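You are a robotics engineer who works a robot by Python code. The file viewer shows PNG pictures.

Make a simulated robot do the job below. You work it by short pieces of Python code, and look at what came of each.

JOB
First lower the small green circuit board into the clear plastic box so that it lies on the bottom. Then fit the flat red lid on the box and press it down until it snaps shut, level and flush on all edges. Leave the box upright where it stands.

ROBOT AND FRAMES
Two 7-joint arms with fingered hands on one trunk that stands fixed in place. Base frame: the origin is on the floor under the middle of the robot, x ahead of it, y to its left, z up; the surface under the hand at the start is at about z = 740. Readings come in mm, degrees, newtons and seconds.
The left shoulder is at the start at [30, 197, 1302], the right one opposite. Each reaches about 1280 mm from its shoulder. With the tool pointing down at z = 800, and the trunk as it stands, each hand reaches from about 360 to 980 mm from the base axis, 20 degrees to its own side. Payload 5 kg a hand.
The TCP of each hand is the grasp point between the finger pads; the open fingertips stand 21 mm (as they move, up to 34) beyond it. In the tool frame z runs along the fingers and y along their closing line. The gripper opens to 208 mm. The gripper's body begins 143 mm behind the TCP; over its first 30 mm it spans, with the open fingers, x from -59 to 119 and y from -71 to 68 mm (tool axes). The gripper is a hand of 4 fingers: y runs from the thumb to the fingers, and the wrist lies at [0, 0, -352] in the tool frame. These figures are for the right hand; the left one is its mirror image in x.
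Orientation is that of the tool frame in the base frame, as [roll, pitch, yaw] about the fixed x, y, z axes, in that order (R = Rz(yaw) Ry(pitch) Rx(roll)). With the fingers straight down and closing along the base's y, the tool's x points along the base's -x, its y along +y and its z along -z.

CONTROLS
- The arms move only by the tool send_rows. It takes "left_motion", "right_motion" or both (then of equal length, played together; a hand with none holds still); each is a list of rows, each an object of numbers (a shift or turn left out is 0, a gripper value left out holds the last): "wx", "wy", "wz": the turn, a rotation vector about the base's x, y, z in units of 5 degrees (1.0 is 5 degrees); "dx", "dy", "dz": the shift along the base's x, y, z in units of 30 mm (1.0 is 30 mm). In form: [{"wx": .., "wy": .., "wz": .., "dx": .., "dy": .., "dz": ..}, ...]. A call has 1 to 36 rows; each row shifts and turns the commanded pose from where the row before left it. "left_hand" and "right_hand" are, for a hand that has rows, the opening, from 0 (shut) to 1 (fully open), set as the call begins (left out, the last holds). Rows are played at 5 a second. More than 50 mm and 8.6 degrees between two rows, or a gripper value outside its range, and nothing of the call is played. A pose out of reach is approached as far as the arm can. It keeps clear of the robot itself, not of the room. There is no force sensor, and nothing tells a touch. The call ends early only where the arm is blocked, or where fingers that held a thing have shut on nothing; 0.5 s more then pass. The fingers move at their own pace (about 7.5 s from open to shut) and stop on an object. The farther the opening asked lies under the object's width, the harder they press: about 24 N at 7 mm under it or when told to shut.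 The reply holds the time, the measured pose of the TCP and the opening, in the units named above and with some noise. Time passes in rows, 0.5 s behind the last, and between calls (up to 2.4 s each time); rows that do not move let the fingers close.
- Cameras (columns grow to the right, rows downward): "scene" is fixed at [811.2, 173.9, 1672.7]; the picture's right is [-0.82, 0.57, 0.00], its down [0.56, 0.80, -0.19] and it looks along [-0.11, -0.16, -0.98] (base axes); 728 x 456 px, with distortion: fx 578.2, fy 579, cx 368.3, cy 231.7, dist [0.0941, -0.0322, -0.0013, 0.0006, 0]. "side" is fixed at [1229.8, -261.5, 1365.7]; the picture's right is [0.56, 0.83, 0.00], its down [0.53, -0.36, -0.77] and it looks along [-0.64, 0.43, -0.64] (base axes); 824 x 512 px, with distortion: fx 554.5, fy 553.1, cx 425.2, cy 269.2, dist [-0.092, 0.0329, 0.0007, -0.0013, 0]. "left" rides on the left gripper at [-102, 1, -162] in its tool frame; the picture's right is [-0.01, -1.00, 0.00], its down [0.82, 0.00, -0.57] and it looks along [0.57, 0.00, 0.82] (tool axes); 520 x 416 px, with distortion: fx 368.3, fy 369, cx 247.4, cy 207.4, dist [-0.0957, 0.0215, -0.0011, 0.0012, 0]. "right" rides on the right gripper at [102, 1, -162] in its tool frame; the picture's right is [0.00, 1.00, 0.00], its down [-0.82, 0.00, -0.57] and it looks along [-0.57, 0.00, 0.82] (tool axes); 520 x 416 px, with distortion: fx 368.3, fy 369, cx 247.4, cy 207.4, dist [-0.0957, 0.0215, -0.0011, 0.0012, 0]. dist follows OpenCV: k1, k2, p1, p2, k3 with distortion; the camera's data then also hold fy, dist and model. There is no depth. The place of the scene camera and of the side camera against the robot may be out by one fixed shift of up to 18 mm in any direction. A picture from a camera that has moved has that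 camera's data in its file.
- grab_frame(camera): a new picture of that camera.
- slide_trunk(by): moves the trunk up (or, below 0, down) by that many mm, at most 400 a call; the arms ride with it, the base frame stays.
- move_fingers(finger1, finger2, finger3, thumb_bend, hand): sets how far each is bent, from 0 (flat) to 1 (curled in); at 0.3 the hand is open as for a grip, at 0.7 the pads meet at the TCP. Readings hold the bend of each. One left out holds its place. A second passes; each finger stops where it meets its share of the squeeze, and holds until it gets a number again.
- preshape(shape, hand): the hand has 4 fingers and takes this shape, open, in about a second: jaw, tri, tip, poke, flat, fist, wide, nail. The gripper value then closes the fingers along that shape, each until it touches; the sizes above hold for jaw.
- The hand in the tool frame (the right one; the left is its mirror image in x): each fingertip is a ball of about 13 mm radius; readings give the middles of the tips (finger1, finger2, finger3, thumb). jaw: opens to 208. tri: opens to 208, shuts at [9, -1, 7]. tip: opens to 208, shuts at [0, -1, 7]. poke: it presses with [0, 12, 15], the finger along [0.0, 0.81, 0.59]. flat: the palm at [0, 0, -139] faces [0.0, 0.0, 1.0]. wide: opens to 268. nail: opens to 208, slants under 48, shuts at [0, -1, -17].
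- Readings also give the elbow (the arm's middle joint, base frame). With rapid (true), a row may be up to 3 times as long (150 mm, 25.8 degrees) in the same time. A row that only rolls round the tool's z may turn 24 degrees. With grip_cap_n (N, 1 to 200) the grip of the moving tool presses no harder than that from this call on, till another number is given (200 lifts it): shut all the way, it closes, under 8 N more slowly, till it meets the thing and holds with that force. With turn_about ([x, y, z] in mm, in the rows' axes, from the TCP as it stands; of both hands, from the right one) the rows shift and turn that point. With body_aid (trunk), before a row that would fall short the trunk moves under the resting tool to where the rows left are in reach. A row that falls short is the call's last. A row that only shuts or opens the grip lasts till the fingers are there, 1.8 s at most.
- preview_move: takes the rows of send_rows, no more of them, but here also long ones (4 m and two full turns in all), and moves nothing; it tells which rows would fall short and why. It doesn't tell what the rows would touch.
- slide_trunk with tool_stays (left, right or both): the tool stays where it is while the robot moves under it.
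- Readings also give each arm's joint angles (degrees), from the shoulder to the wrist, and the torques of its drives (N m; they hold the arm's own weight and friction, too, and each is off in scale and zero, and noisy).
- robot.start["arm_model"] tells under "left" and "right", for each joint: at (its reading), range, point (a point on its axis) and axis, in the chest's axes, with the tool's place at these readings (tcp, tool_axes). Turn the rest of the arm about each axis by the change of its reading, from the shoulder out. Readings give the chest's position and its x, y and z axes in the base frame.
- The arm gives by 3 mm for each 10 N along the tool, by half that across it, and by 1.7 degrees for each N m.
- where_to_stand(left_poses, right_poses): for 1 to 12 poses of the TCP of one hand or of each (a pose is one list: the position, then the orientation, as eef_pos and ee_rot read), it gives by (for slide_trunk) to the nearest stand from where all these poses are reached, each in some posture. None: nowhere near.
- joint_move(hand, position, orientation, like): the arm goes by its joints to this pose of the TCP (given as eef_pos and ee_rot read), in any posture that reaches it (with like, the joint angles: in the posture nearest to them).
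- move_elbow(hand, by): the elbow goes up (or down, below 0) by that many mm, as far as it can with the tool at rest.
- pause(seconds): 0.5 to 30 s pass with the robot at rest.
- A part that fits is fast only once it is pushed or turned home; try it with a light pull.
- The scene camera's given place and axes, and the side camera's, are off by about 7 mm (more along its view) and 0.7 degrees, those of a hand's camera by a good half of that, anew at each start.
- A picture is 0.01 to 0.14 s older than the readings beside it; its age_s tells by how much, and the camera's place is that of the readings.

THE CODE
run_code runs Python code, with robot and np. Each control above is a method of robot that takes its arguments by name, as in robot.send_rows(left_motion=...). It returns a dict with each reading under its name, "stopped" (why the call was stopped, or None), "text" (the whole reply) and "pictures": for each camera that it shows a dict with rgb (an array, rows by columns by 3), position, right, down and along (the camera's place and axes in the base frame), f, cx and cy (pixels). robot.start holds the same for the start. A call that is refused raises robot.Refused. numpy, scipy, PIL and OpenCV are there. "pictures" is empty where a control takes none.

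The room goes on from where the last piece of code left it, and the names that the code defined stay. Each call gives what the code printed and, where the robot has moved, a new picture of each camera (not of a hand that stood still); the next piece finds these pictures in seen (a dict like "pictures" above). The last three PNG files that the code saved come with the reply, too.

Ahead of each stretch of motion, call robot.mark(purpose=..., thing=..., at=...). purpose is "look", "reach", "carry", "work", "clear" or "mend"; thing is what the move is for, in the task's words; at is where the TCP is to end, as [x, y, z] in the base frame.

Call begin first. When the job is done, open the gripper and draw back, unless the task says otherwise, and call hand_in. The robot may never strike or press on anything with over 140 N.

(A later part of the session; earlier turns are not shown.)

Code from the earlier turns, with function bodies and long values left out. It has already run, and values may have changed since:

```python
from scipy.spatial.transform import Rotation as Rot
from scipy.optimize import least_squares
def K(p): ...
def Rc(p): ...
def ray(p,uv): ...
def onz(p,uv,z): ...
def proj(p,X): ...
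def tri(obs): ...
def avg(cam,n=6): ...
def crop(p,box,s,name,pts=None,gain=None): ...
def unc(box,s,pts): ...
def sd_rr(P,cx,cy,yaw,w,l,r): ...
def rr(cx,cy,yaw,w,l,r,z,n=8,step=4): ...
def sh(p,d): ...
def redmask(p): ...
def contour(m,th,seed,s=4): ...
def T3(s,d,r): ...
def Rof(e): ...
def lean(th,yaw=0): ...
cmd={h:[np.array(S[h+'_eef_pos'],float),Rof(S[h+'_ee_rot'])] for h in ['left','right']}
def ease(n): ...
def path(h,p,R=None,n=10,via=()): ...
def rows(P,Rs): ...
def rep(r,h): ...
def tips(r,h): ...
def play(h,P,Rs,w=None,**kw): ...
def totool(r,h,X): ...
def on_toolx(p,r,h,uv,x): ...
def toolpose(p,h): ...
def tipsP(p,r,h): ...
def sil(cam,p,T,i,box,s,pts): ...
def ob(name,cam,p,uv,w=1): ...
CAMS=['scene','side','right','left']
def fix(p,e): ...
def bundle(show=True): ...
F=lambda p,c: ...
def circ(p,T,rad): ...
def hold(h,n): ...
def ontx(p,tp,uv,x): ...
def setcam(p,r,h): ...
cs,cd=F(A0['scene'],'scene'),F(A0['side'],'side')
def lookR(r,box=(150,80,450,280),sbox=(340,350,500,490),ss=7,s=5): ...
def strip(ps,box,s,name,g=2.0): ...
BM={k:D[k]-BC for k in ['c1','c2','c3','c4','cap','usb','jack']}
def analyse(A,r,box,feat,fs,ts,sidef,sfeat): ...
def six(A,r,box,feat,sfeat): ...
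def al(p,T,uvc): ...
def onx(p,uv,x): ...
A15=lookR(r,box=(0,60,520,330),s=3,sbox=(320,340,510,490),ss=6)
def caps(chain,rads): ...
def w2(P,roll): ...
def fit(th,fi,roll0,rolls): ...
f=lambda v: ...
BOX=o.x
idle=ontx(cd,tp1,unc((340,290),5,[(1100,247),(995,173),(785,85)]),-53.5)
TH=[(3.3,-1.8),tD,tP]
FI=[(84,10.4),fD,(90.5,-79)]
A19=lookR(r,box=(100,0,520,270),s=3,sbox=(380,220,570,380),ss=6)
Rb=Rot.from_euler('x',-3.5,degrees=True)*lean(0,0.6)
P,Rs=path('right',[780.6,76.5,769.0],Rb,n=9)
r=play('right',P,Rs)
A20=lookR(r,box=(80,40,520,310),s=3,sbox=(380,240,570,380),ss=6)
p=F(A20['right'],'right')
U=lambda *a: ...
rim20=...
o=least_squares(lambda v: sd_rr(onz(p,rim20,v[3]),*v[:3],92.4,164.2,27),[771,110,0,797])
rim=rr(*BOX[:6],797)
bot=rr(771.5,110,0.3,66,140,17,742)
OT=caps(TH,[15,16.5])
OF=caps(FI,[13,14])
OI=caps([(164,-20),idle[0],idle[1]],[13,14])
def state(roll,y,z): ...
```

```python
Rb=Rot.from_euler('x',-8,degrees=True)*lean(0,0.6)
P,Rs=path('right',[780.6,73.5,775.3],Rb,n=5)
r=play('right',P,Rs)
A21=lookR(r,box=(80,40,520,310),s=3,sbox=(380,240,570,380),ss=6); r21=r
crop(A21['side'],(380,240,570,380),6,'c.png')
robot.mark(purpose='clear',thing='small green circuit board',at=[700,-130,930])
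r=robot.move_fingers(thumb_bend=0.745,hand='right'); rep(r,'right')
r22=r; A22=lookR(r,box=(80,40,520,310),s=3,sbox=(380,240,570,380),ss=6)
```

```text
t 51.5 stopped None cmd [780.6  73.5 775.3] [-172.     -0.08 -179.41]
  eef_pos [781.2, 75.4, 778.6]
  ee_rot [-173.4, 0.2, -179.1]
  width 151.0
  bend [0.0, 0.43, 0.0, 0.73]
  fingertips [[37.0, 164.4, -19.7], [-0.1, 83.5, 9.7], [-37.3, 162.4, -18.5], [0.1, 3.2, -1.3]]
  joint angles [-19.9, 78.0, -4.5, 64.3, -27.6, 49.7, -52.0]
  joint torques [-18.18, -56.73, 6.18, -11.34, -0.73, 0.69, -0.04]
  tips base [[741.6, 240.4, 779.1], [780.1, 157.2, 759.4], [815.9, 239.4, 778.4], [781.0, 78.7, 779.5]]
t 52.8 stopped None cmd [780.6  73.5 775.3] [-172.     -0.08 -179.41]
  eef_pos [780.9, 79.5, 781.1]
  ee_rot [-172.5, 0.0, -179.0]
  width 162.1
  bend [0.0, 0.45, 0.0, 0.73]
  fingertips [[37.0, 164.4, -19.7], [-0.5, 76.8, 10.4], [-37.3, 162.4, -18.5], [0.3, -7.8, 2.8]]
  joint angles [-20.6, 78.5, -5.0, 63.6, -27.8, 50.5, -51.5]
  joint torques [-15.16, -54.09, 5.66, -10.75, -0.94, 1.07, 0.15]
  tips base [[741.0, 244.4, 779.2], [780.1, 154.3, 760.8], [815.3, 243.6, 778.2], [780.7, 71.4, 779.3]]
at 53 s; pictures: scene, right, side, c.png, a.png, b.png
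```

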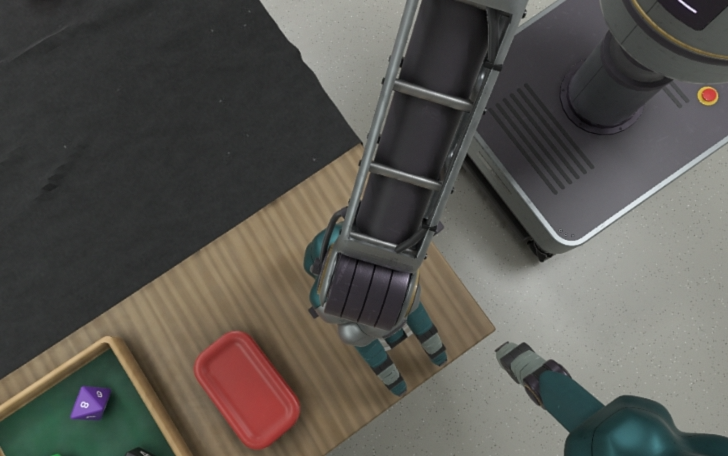

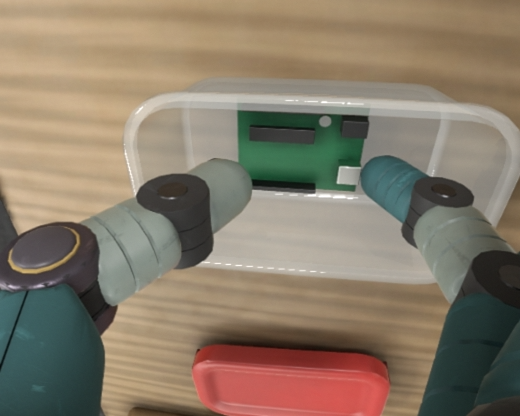

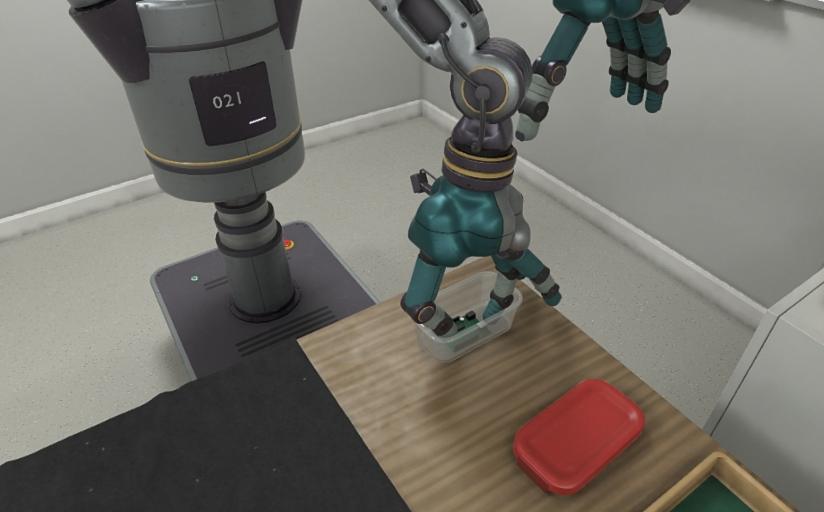

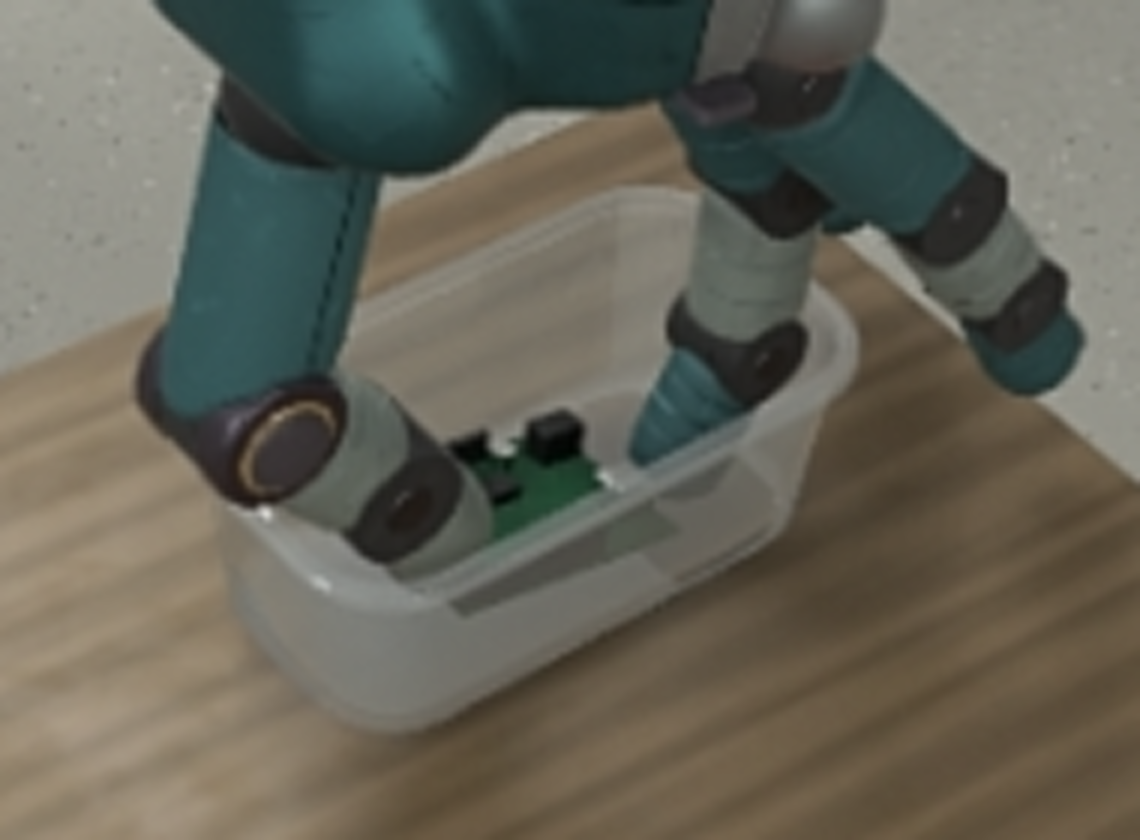

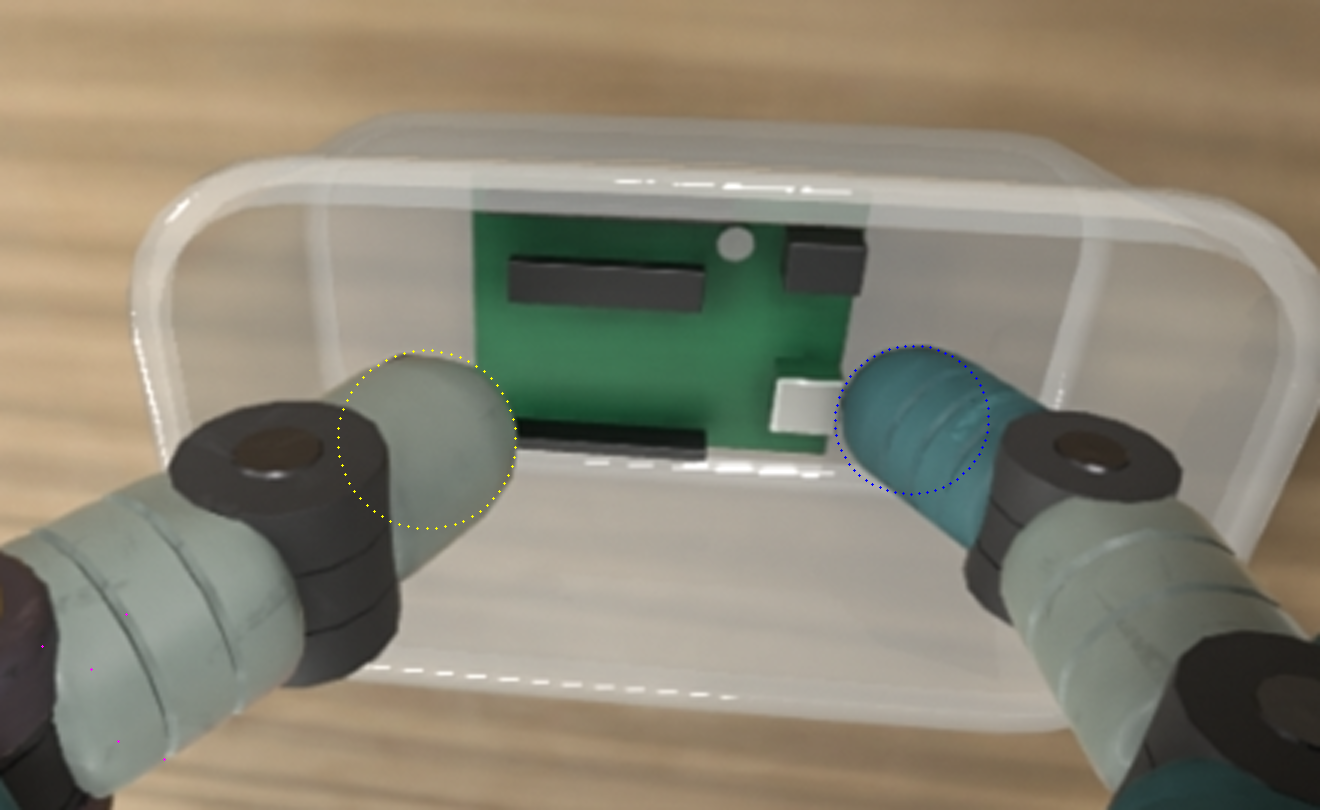

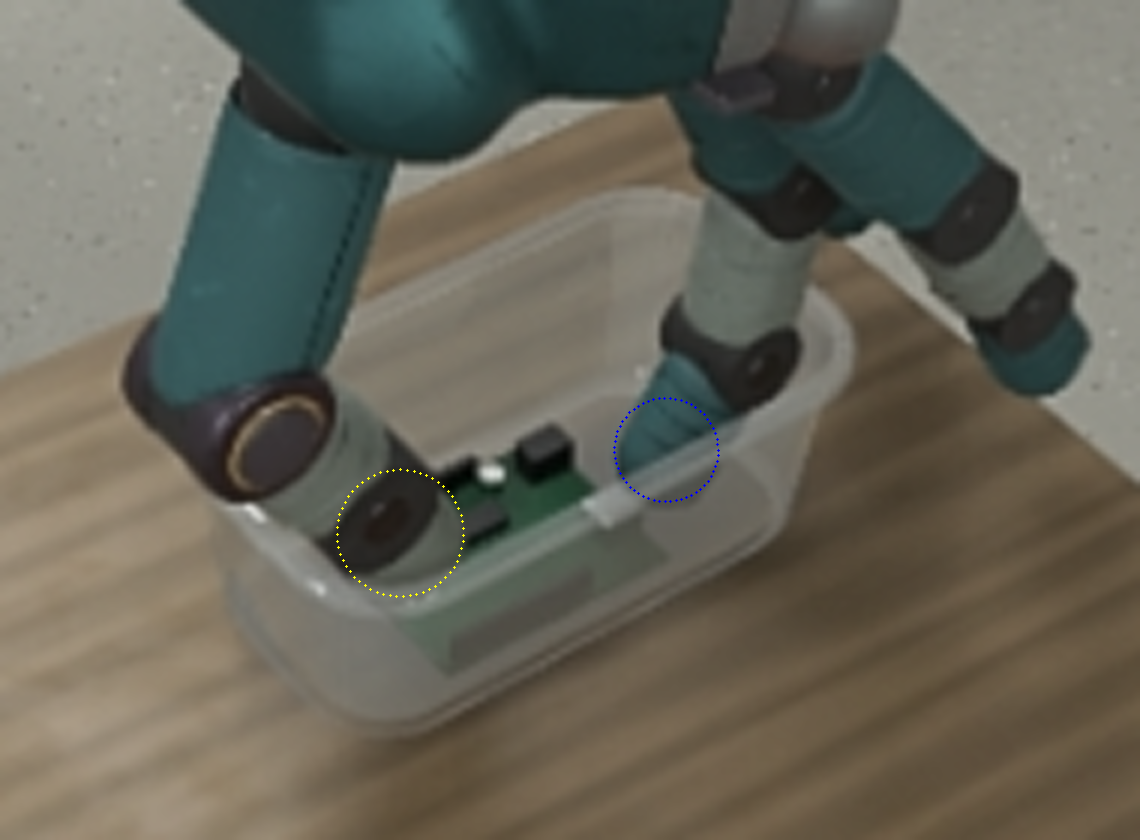

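```python
P,Rs=path('right',[779,72,855],Rot.from_euler('x',-4,degrees=True)*lean(0,0.6),n=9,via=[[780.6,82,785],[780.6,74,815]])
r=play('right',P,Rs)
r23=r; A23=lookR(r,box=(100,0,520,400),s=3,sbox=(380,240,570,380),ss=6); A23['scene']=avg('scene',6); A23['side']=avg('side',6)
crop(A23['side'],(500,365,660,505),7,'c.png',gain=1)
```

```text
t 55.0 stopped None cmd [779.  72. 855.] [-176.     -0.04 -179.4 ]
  eef_pos [777.4, 72.7, 855.5]
  ee_rot [-176.0, 0.1, -179.2]
  width 158.0
  bend [0.0, 0.44, 0.0, 0.74]
  fingertips [[37.0, 164.4, -19.7], [0.5, 78.5, 10.1], [-37.3, 162.4, -18.5], [-0.5, -3.8, 0.1]]
  joint angles [-19.7, 69.7, -2.7, 70.4, -26.5, 50.7, -53.3]
  joint torques [-19.67, -60.51, 9.9, -15.43, 0.06, 0.43, 0.05]
  tips base [[738.1, 237.5, 863.6], [775.8, 150.3, 839.9], [812.4, 236.5, 862.7], [778.0, 68.9, 855.7]]
at 55 s; pictures: scene, right, side, a.png, b.png, c.png
```

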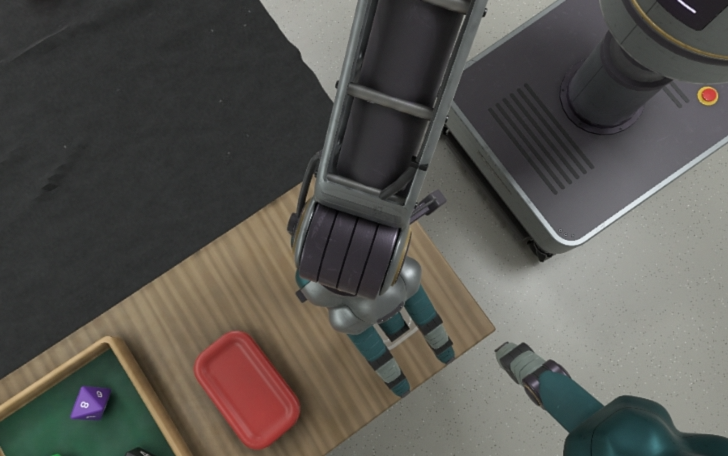

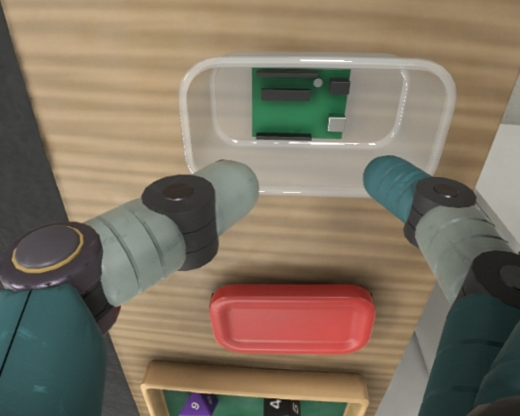

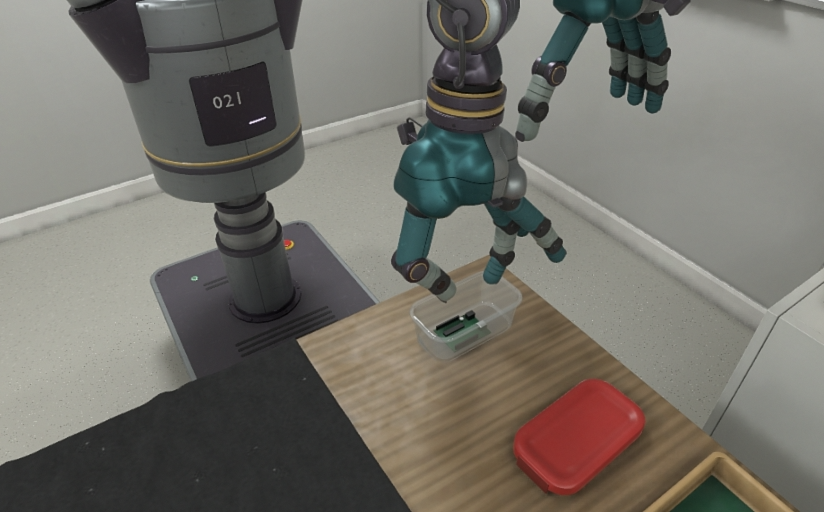

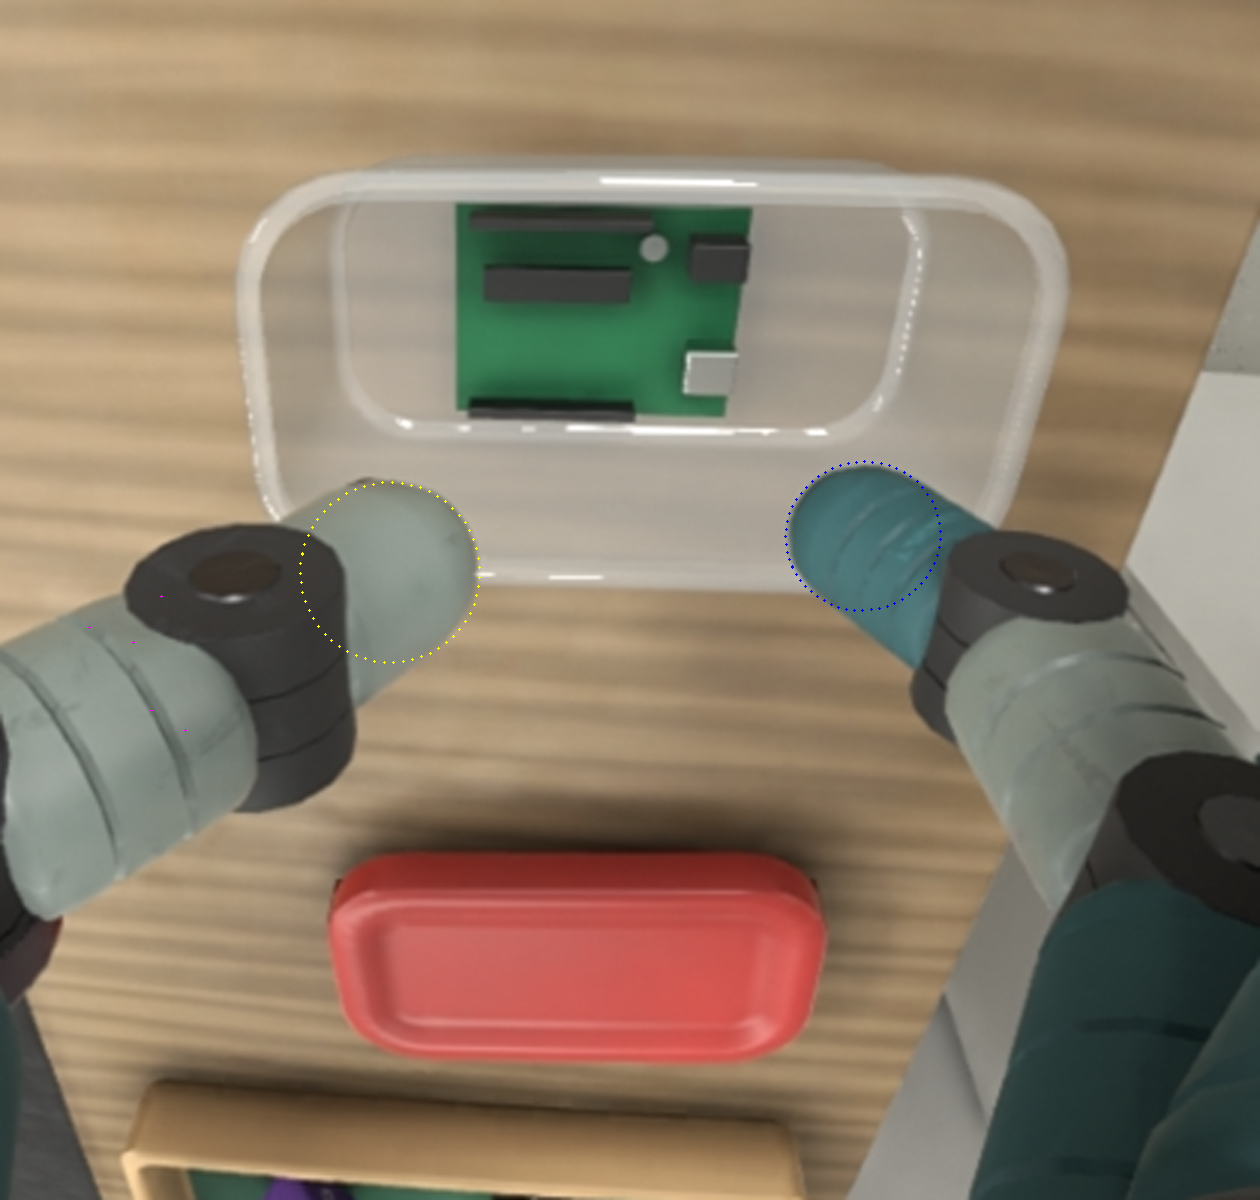

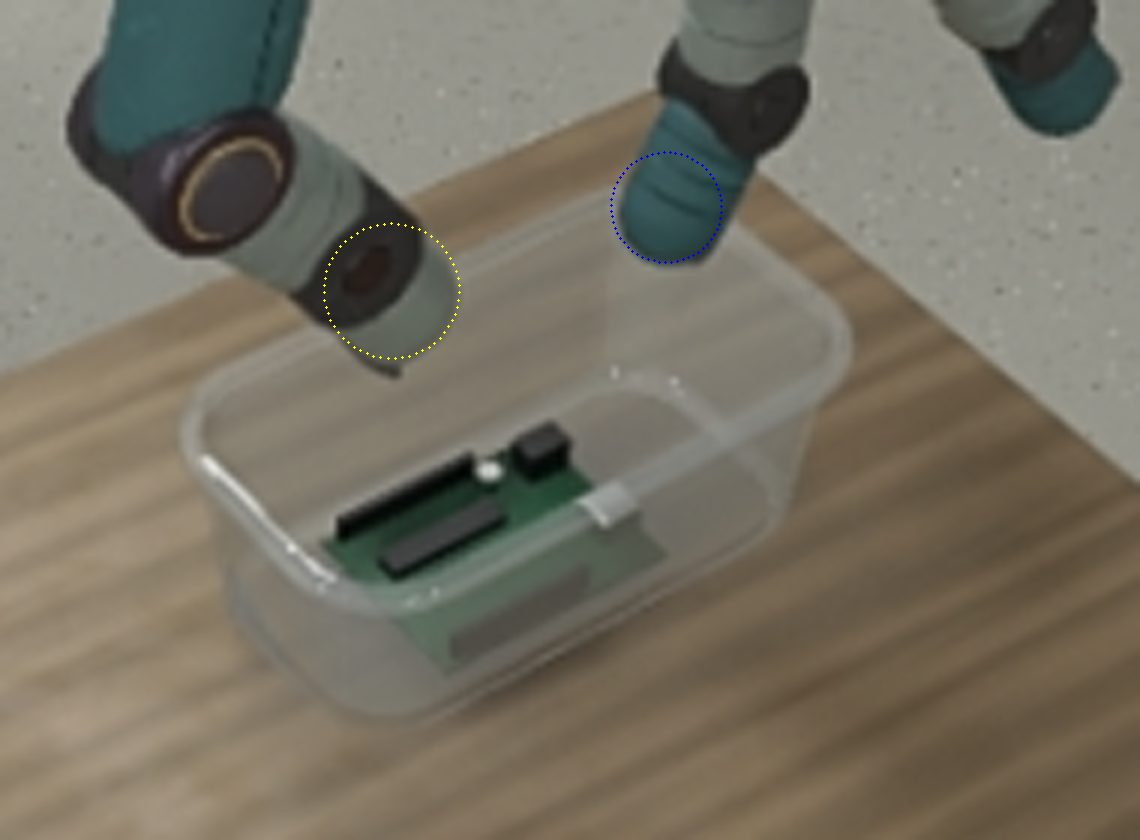

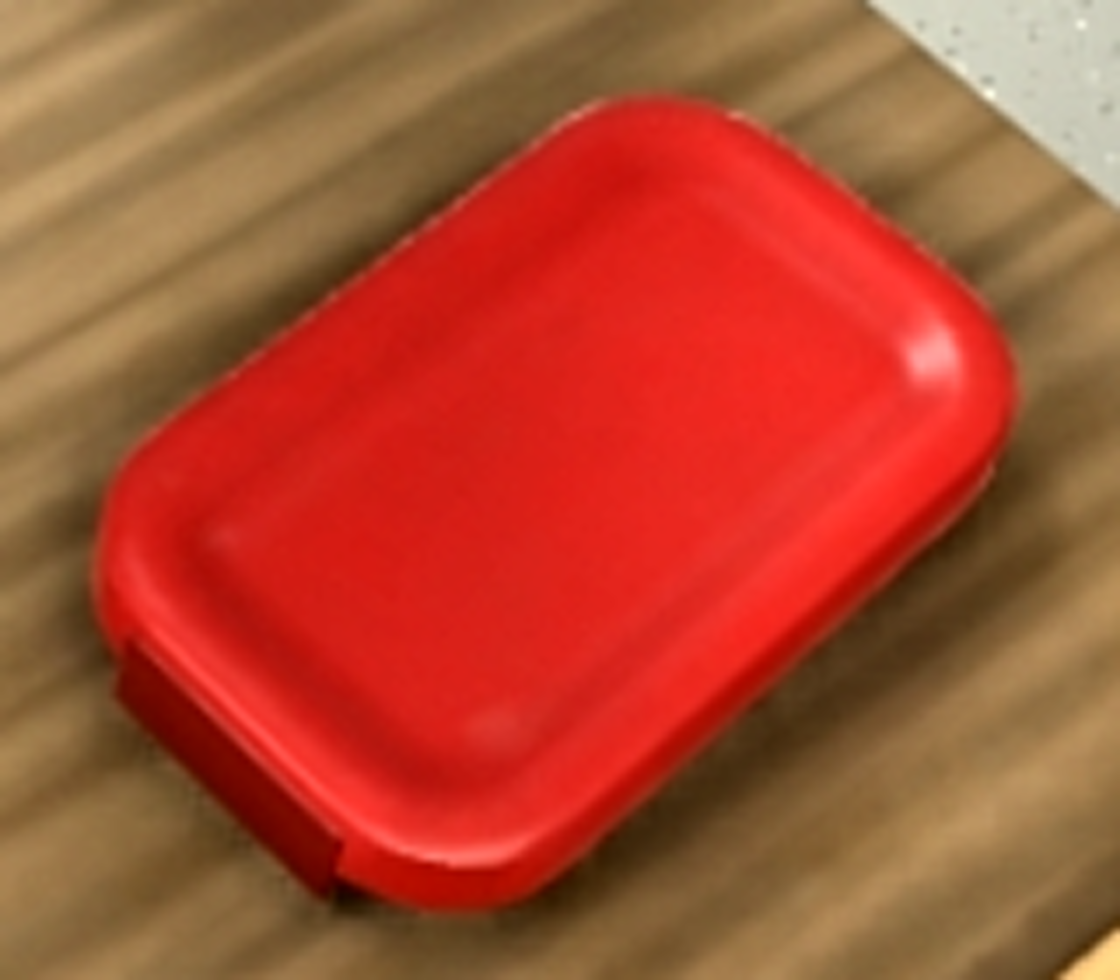

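```python
p=F(A23['right'],'right'); U=lambda *a: unc((100,0),3,a); V=lambda *a: unc((380,240),6,a)
fr=dict(c2=(456,410),c3=(724,417),cap=(654,248),usb=(711,373),jack=(722,263)); fs=dict(c2=(447,677),c3=(668,553),cap=(489,471),jack=(542,440))
def res(v):
    Rb=Rot.from_euler('xyz',v[3:6],degrees=True); q=sh(p,v[6:9])
    return np.concatenate([(proj(q,Rb.apply(BM[k])+v[:3])[0]-U(uv)[0])/0.3 for k,uv in fr.items()]+[(proj(cd,Rb.apply(BM[k])+v[:3])[0]-V(uv)[0])/0.4 for k,uv in fs.items()]+[v[6:9]/1.0])
o=least_squares(res,[771,105,744,0,0,0,0,0,0]); print('board in box',o.x,np.abs(o.fun).max())
def lid_sd(X,pose,g):
    # pose: x,y,z(top),yaw,rx,ry ; g: w,l,r,skirt height,bevel,flap half width,flap out,flap bottom
    Q=Rot.from_euler('xyz',[pose[4],pose[5],pose[3]],degrees=True).inv().apply(X-pose[:3])
    w,l,r_,h,b,fw,fo,fb=g
    d=sd_rr(Q,0,0,0,w,l,r_); a=d+b; z=Q[:,2]+b
    body=np.maximum(np.hypot(np.maximum(a,0),np.maximum(z,0))+np.minimum(np.maximum(a,z),0)-b,-h-Q[:,2])
    flap=np.max([np.abs(Q[:,0])-fw,np.abs(np.abs(Q[:,1])-(l/2+fo-1))-1,Q[:,2]+4,-fb-Q[:,2]],axis=0)
    return np.minimum(body,flap)
def sil_res(p,uv,pose,g):
    d=ray(p,uv); o=p['position']; zs=pose[2]+np.linspace(-34,8,85)
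    X=o+d[:,None,:]*((zs[None,:]-o[2])/d[:,2:3])[...,None]
    return lid_sd(X.reshape(-1,3),pose,g).reshape(len(uv),-1).min(1)
def lidc(p,seed,n=90,th=0.19):
    c=contour(redmask(p),th,seed); return c[::max(1,len(c)//n)]
views=[(cs,lidc(A23['scene'],(247,390))),(cd,lidc(A23['side'],(580,435))),(F(A23['right'],'right'),lidc(A23['right'],(290,320))),(F(A19['right'],'right'),lidc(A19['right'],(290,345)))]
def res(v):
    pose=np.r_[v[:4],0,0]; g=v[4:12]
    out=[sil_res(p if i<2 else sh(p,v[12+3*(i-2):15+3*(i-2)]),uv,pose,g) for i,(p,uv) in enumerate(views)]
    return np.concatenate(out+[v[12:18]*0.5,[(g[4]-3)*.3,(g[5]-25)*.3,(g[6]-1)*.3,(g[7]-22)*.2]])
o=least_squares(res,np.r_[1010,122,762,-5,98,170,30,15,3,25,1,22,np.zeros(6)],loss='soft_l1',f_scale=0.5,diff_step=None,x_scale=1.0); print(o.x,np.std(o.fun)); LID=o.x[:4].copy(); G=o.x[4:12].copy()
crop(A23['side'],(500,365,660,505),7,'a.png',pts=[views[1][1],proj(cd,rr(LID[0],LID[1],LID[3],*G[:3],LID[2]-G[3])),proj(cd,rr(LID[0],LID[1],LID[3],*G[:3],LID[2]-G[4]))])
crop(A19['right'],(190,295,390,395),7,'b.png',gain=1)
crop(A15['right'],(360,220,470,345),8,'c.png',gain=1)
```

```text
board in box [771.8  107.45 744.91  -0.05   0.21   0.88   0.83   0.18  -0.39] 1.3365913079034897
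[1003.12  118.38  765.06    4.35   97.95  169.21   30.64   16.35   -0.5    23.57    3.28   22.48    1.33    0.06   -1.09    2.01   -0.96   -2.1 ] 0.46050947528324615
at 55 s; pictures: a.png, b.png, c.png
```

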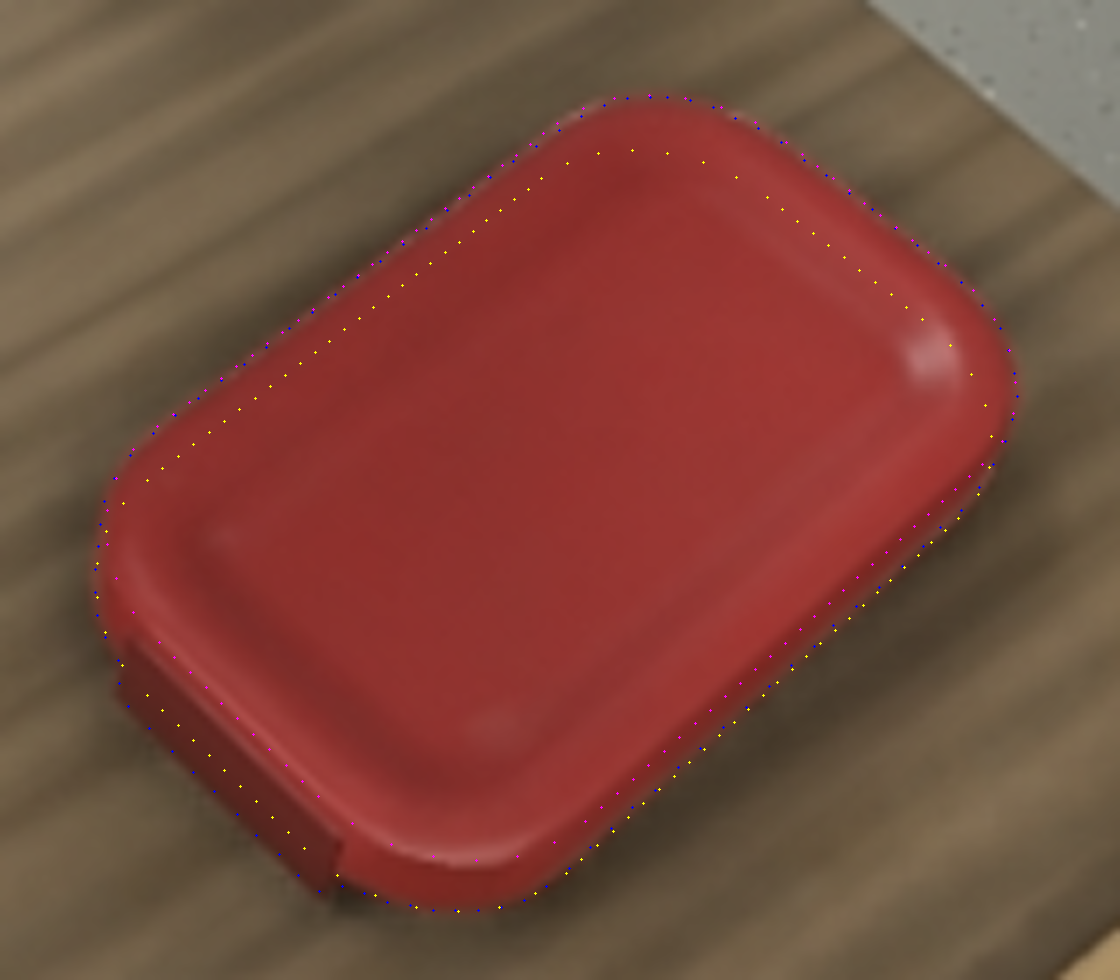

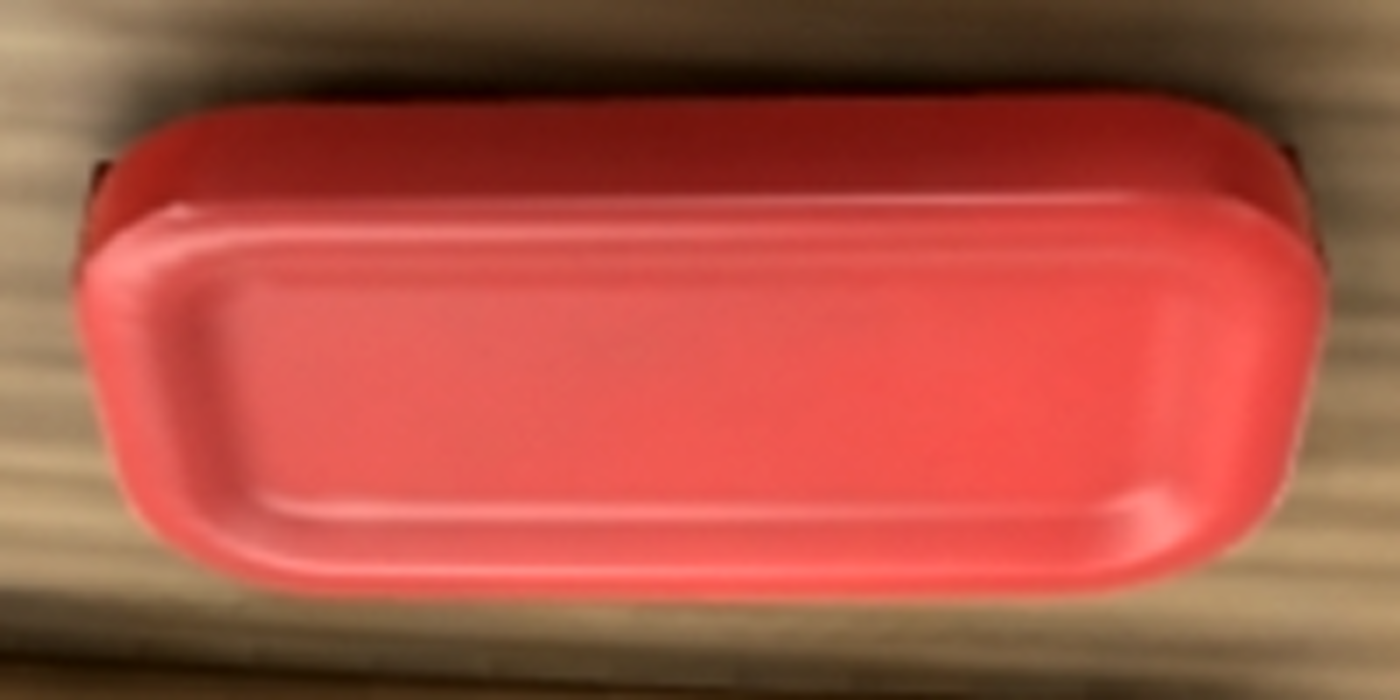

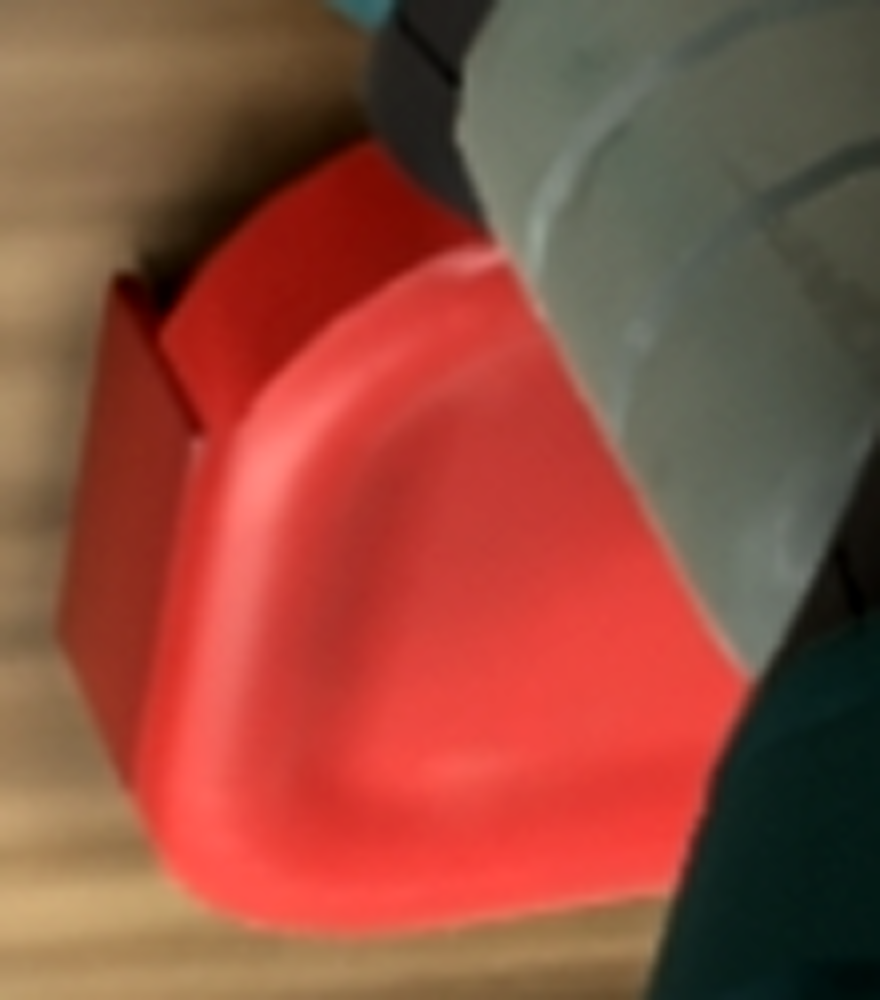

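```python
print('cabinet',tri([(cd,(768,312)),(F(A23['right'],'right'),unc((100,0),3,(1126,570)))]))
Rl=lean(12,LID[3]); Rz_=Rot.from_euler('z',LID[3],degrees=True)
f2=np.array([LID[0],LID[1],754.3])+Rz_.apply([-17,0,0]); TL=f2-Rl.apply([0,0,8.3]); print(TL)
PL,RL=path('left',TL+[0,0,45],Rl,n=20,via=[[900,330,1000],[985,130,900]])
Pd=[TL+[0,0,45*(1-s)] for s in ease(6)[1:]]
print(robot.preview_move(left_motion=rows(PL+Pd,RL+[Rl]*6))['text'])
print(robot.where_to_stand(left_poses=[[float(x) for x in list(TL+[d,0,0])+list(Rl.as_euler('xyz',degrees=True))] for d in (0,6)])['text'])
PR,RR=path('right',[650,-70,825],lean(25,50),n=15,via=[[720,-50,880]]); PR+=[PR[-1]]*5; RR+=[RR[-1]]*5
print(robot.preview_move(left_motion=rows(PL,RL),right_motion=rows(PR,RR))['text'])
for P_,R_ in list(zip(PR,RR))[:16:2]: print((R_.apply([[37,164,-20],[-37,164,-20],[0,100,9],[0,-60,6],[37,117,8]])+P_).round().tolist())
```

```text
cabinet (array([971.14, 424.62, 692.13]), [array([-75.8,  35.6]), array([74.2, 79.1])])
[984.45 116.96 762.42]
left hand would fall short: row 16, 17, 18, 19, 21, 22, 23, 24, 25, 26 (row 16: the arm would meet the other arm; short by 8.0 mm and 0.0 degrees; the last pose is in reach with the trunk moved by -150.0 mm; with body_aid the robot looks for a place from which the rows are in reach)
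left fingertips at the last pose, as now bent (base frame): [[1012.0, 235.0, 764.0], [976.0, 232.0, 757.0], [940.0, 229.0, 749.0], [993.0, -4.0, 759.0]]
by: None
every row is in reach
left fingertips at the last pose, as now bent (base frame): [[1012.0, 235.0, 809.0], [976.0, 232.0, 802.0], [940.0, 229.0, 794.0], [993.0, -4.0, 804.0]]
right fingertips at the last pose, as now bent (base frame): [[497.0, 4.0, 826.0], [591.0, -15.0, 815.0], [541.0, 55.0, 857.0], [652.0, -72.0, 824.0]]
[[740.0, 237.0, 864.0], [814.0, 237.0, 863.0], [778.0, 171.0, 839.0], [780.0, 12.0, 853.0], [741.0, 188.0, 839.0]]
[[727.0, 223.0, 867.0], [801.0, 227.0, 868.0], [768.0, 160.0, 842.0], [776.0, 0.0, 855.0], [730.0, 175.0, 842.0]]
[[694.0, 189.0, 874.0], [767.0, 200.0, 879.0], [743.0, 131.0, 849.0], [768.0, -27.0, 857.0], [704.0, 142.0, 847.0]]
[[648.0, 143.0, 877.0], [718.0, 165.0, 887.0], [707.0, 94.0, 854.0], [755.0, -58.0, 857.0], [667.0, 99.0, 849.0]]
[[599.0, 95.0, 872.0], [663.0, 128.0, 889.0], [666.0, 58.0, 851.0], [740.0, -84.0, 851.0], [626.0, 57.0, 844.0]]
[[554.0, 53.0, 859.0], [610.0, 95.0, 882.0], [627.0, 29.0, 842.0], [723.0, -99.0, 841.0], [589.0, 21.0, 831.0]]
[[519.0, 22.0, 842.0], [568.0, 70.0, 870.0], [596.0, 9.0, 828.0], [708.0, -106.0, 829.0], [560.0, -4.0, 815.0]]
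[[500.0, 5.0, 829.0], [544.0, 56.0, 860.0], [578.0, -1.0, 818.0], [699.0, -107.0, 821.0], [543.0, -16.0, 804.0]]
at 55 s; pictures: scene, side
```

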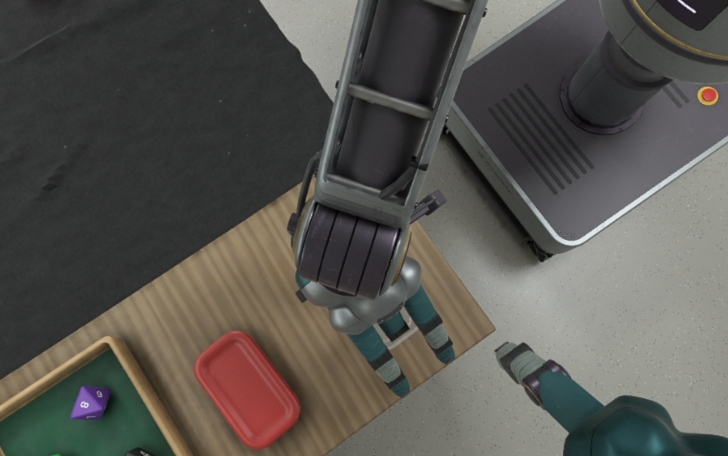

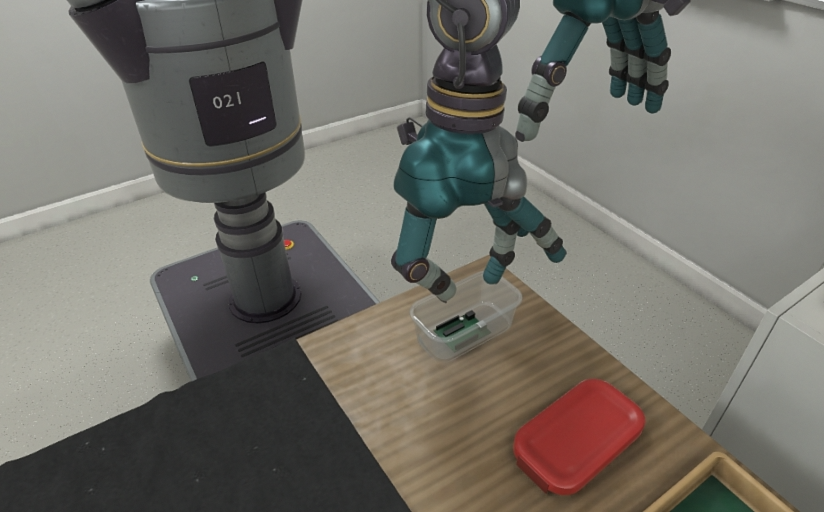

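```python
p=F(A23['right'],'right'); print('cabinet foot',onz(p,unc((100,0),3,[(1203,373),(1259,376)]),0))
for z in (500,600,700,800): print(z,onz(cd,[(768,312),(823,265),(705,428)],z).round().tolist(),onz(p,unc((100,0),3,[(1128,570),(1255,755)]),z).round().tolist())
for th in (11,12,13,14):
    Rl=lean(th,LID[3]); TL=f2-Rl.apply([0,0,8.3])
    PL,RL=path('left',TL+[0,0,45],Rl,n=20,via=[[860,330,1000],[985,130,900]])
    Pd=[TL+[3*s,0,45*(1-s)] for s in ease(6)[1:]]
    print(th,robot.preview_move(left_motion=rows(PL+Pd,RL+[Rl]*6),right_motion=rows(PR+[PR[-1]]*6,RR+[RR[-1]]*6))['text'].split('\n')[0])
```

```text
cabinet foot [[1058.69  742.5    -0.  ]
 [1058.2   798.07    0.  ]]
500 [[932.0, 861.0, 500.0], [920.0, 1143.0, 500.0], [1034.0, 476.0, 500.0]] [[983.0, 421.0, 500.0], [1108.0, 547.0, 500.0]]
600 [[966.0, 730.0, 600.0], [955.0, 979.0, 600.0], [1056.0, 390.0, 600.0]] [[923.0, 356.0, 600.0], [1024.0, 458.0, 600.0]]
700 [[1000.0, 598.0, 700.0], [991.0, 814.0, 700.0], [1078.0, 304.0, 700.0]] [[863.0, 291.0, 700.0], [940.0, 368.0, 700.0]]
800 [[1034.0, 466.0, 800.0], [1026.0, 649.0, 800.0], [1100.0, 217.0, 800.0]] [[804.0, 226.0, 800.0], [855.0, 278.0, 800.0]]
11 every row is in reach
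12 every row is in reach
13 every row is in reach
14 every row is in reach
at 55 s; pictures: scene, side
```

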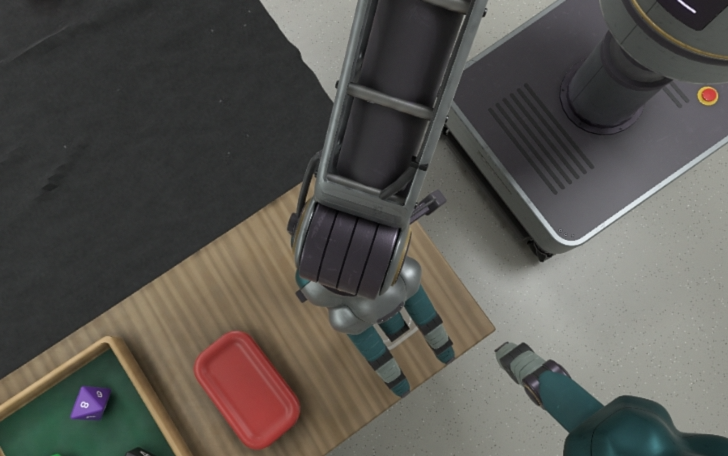

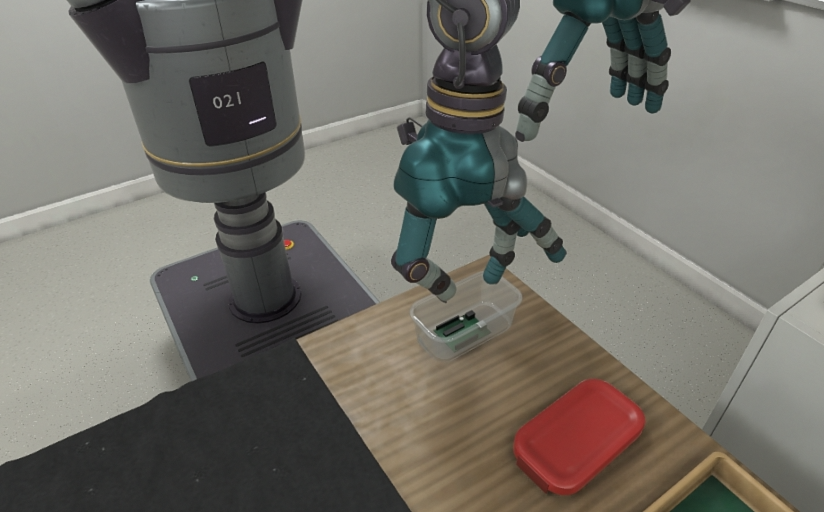

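```python
Rl=lean(12,LID[3]); TL=f2-Rl.apply([0,0,8.3])
PL,RL=path('left',TL+[0,0,45],Rl,n=20,via=[[860,330,1000],[985,130,900]])
robot.mark(purpose='reach',thing='flat red lid',at=[float(x) for x in TL])
r=robot.preshape(shape='tri',hand='left'); print(r['left_fingertips'])
r=robot.send_rows(left_motion=rows(PL,RL),right_motion=rows(PR,RR),left_hand=194/208,right_hand=1.0,grip_cap_n=200)
cmd['left']=[PL[-1],RL[-1]]; cmd['right']=[PR[-1],RR[-1]]; rep(r,'left'); rep(r,'right')
def lookAll(r,n=5):
    A={c:avg(c,n) for c in CAMS}; setcam(A['right'],r,'right'); setcam(A['left'],r,'left'); return A
r24=r; A24=lookAll(r)
pl=F(A24['left'],'left'); T=tips(r,'left')
crop(A24['left'],(0,0,520,416),2,'a.png',pts=[proj(pl,rr(LID[0],LID[1],LID[3],*G[:3],LID[2])),np.r_[circ(pl,T[0],13),circ(pl,T[1],13),circ(pl,T[3],15)]])
```

```text
[[-37.6, 115.9, 7.4], [0.4, 117.2, 8.1], [37.1, 160.9, -15.7], [0.3, -119.8, 6.1]]
t 61.0 stopped None cmd [984.45 116.96 807.42] [ 180.     12.   -175.65]
  eef_pos [983.2, 115.3, 811.7]
  ee_rot [-180.0, 11.9, -175.9]
  width 193.9
  bend [0.33, 0.33, 0.0, 0.33]
  fingertips [[-36.9, 110.4, 8.7], [-0.4, 110.0, 9.4], [36.8, 164.1, -19.8], [0.5, -111.9, 6.0]]
  joint angles [-5.1, 80.6, -8.6, 41.8, -17.7, 47.9, 107.4]
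  joint torques [-20.19, -69.66, 3.17, -19.22, -0.53, -1.3, -0.07]
  tips base [[1013.1, 228.1, 810.8], [977.7, 225.2, 802.6], [931.5, 276.1, 823.5], [991.9, 3.7, 805.7]]
t 61.0 stopped None cmd [650. -70. 825.] [ 180.   25. -130.]
  eef_pos [649.8, -68.6, 824.3]
  ee_rot [-179.8, 25.0, -129.7]
  width 208.0
  bend [0.0, 0.3, 0.0, 0.3]
  fingertips [[37.0, 164.4, -19.7], [0.0, 117.2, 8.2], [-36.4, 163.6, -20.0], [-0.1, -119.9, 5.8]]
  joint angles [-5.5, 50.6, -11.5, 119.3, -57.2, -10.4, -85.7]
  joint torques [-16.21, -46.5, 8.07, -5.77, -0.04, -2.02, 0.21]
  tips base [[496.7, 4.4, 826.0], [562.0, 9.0, 816.5], [539.7, 55.0, 857.3], [743.6, -143.4, 819.5]]
at 61 s; pictures: scene, right, left, side, a.png
```

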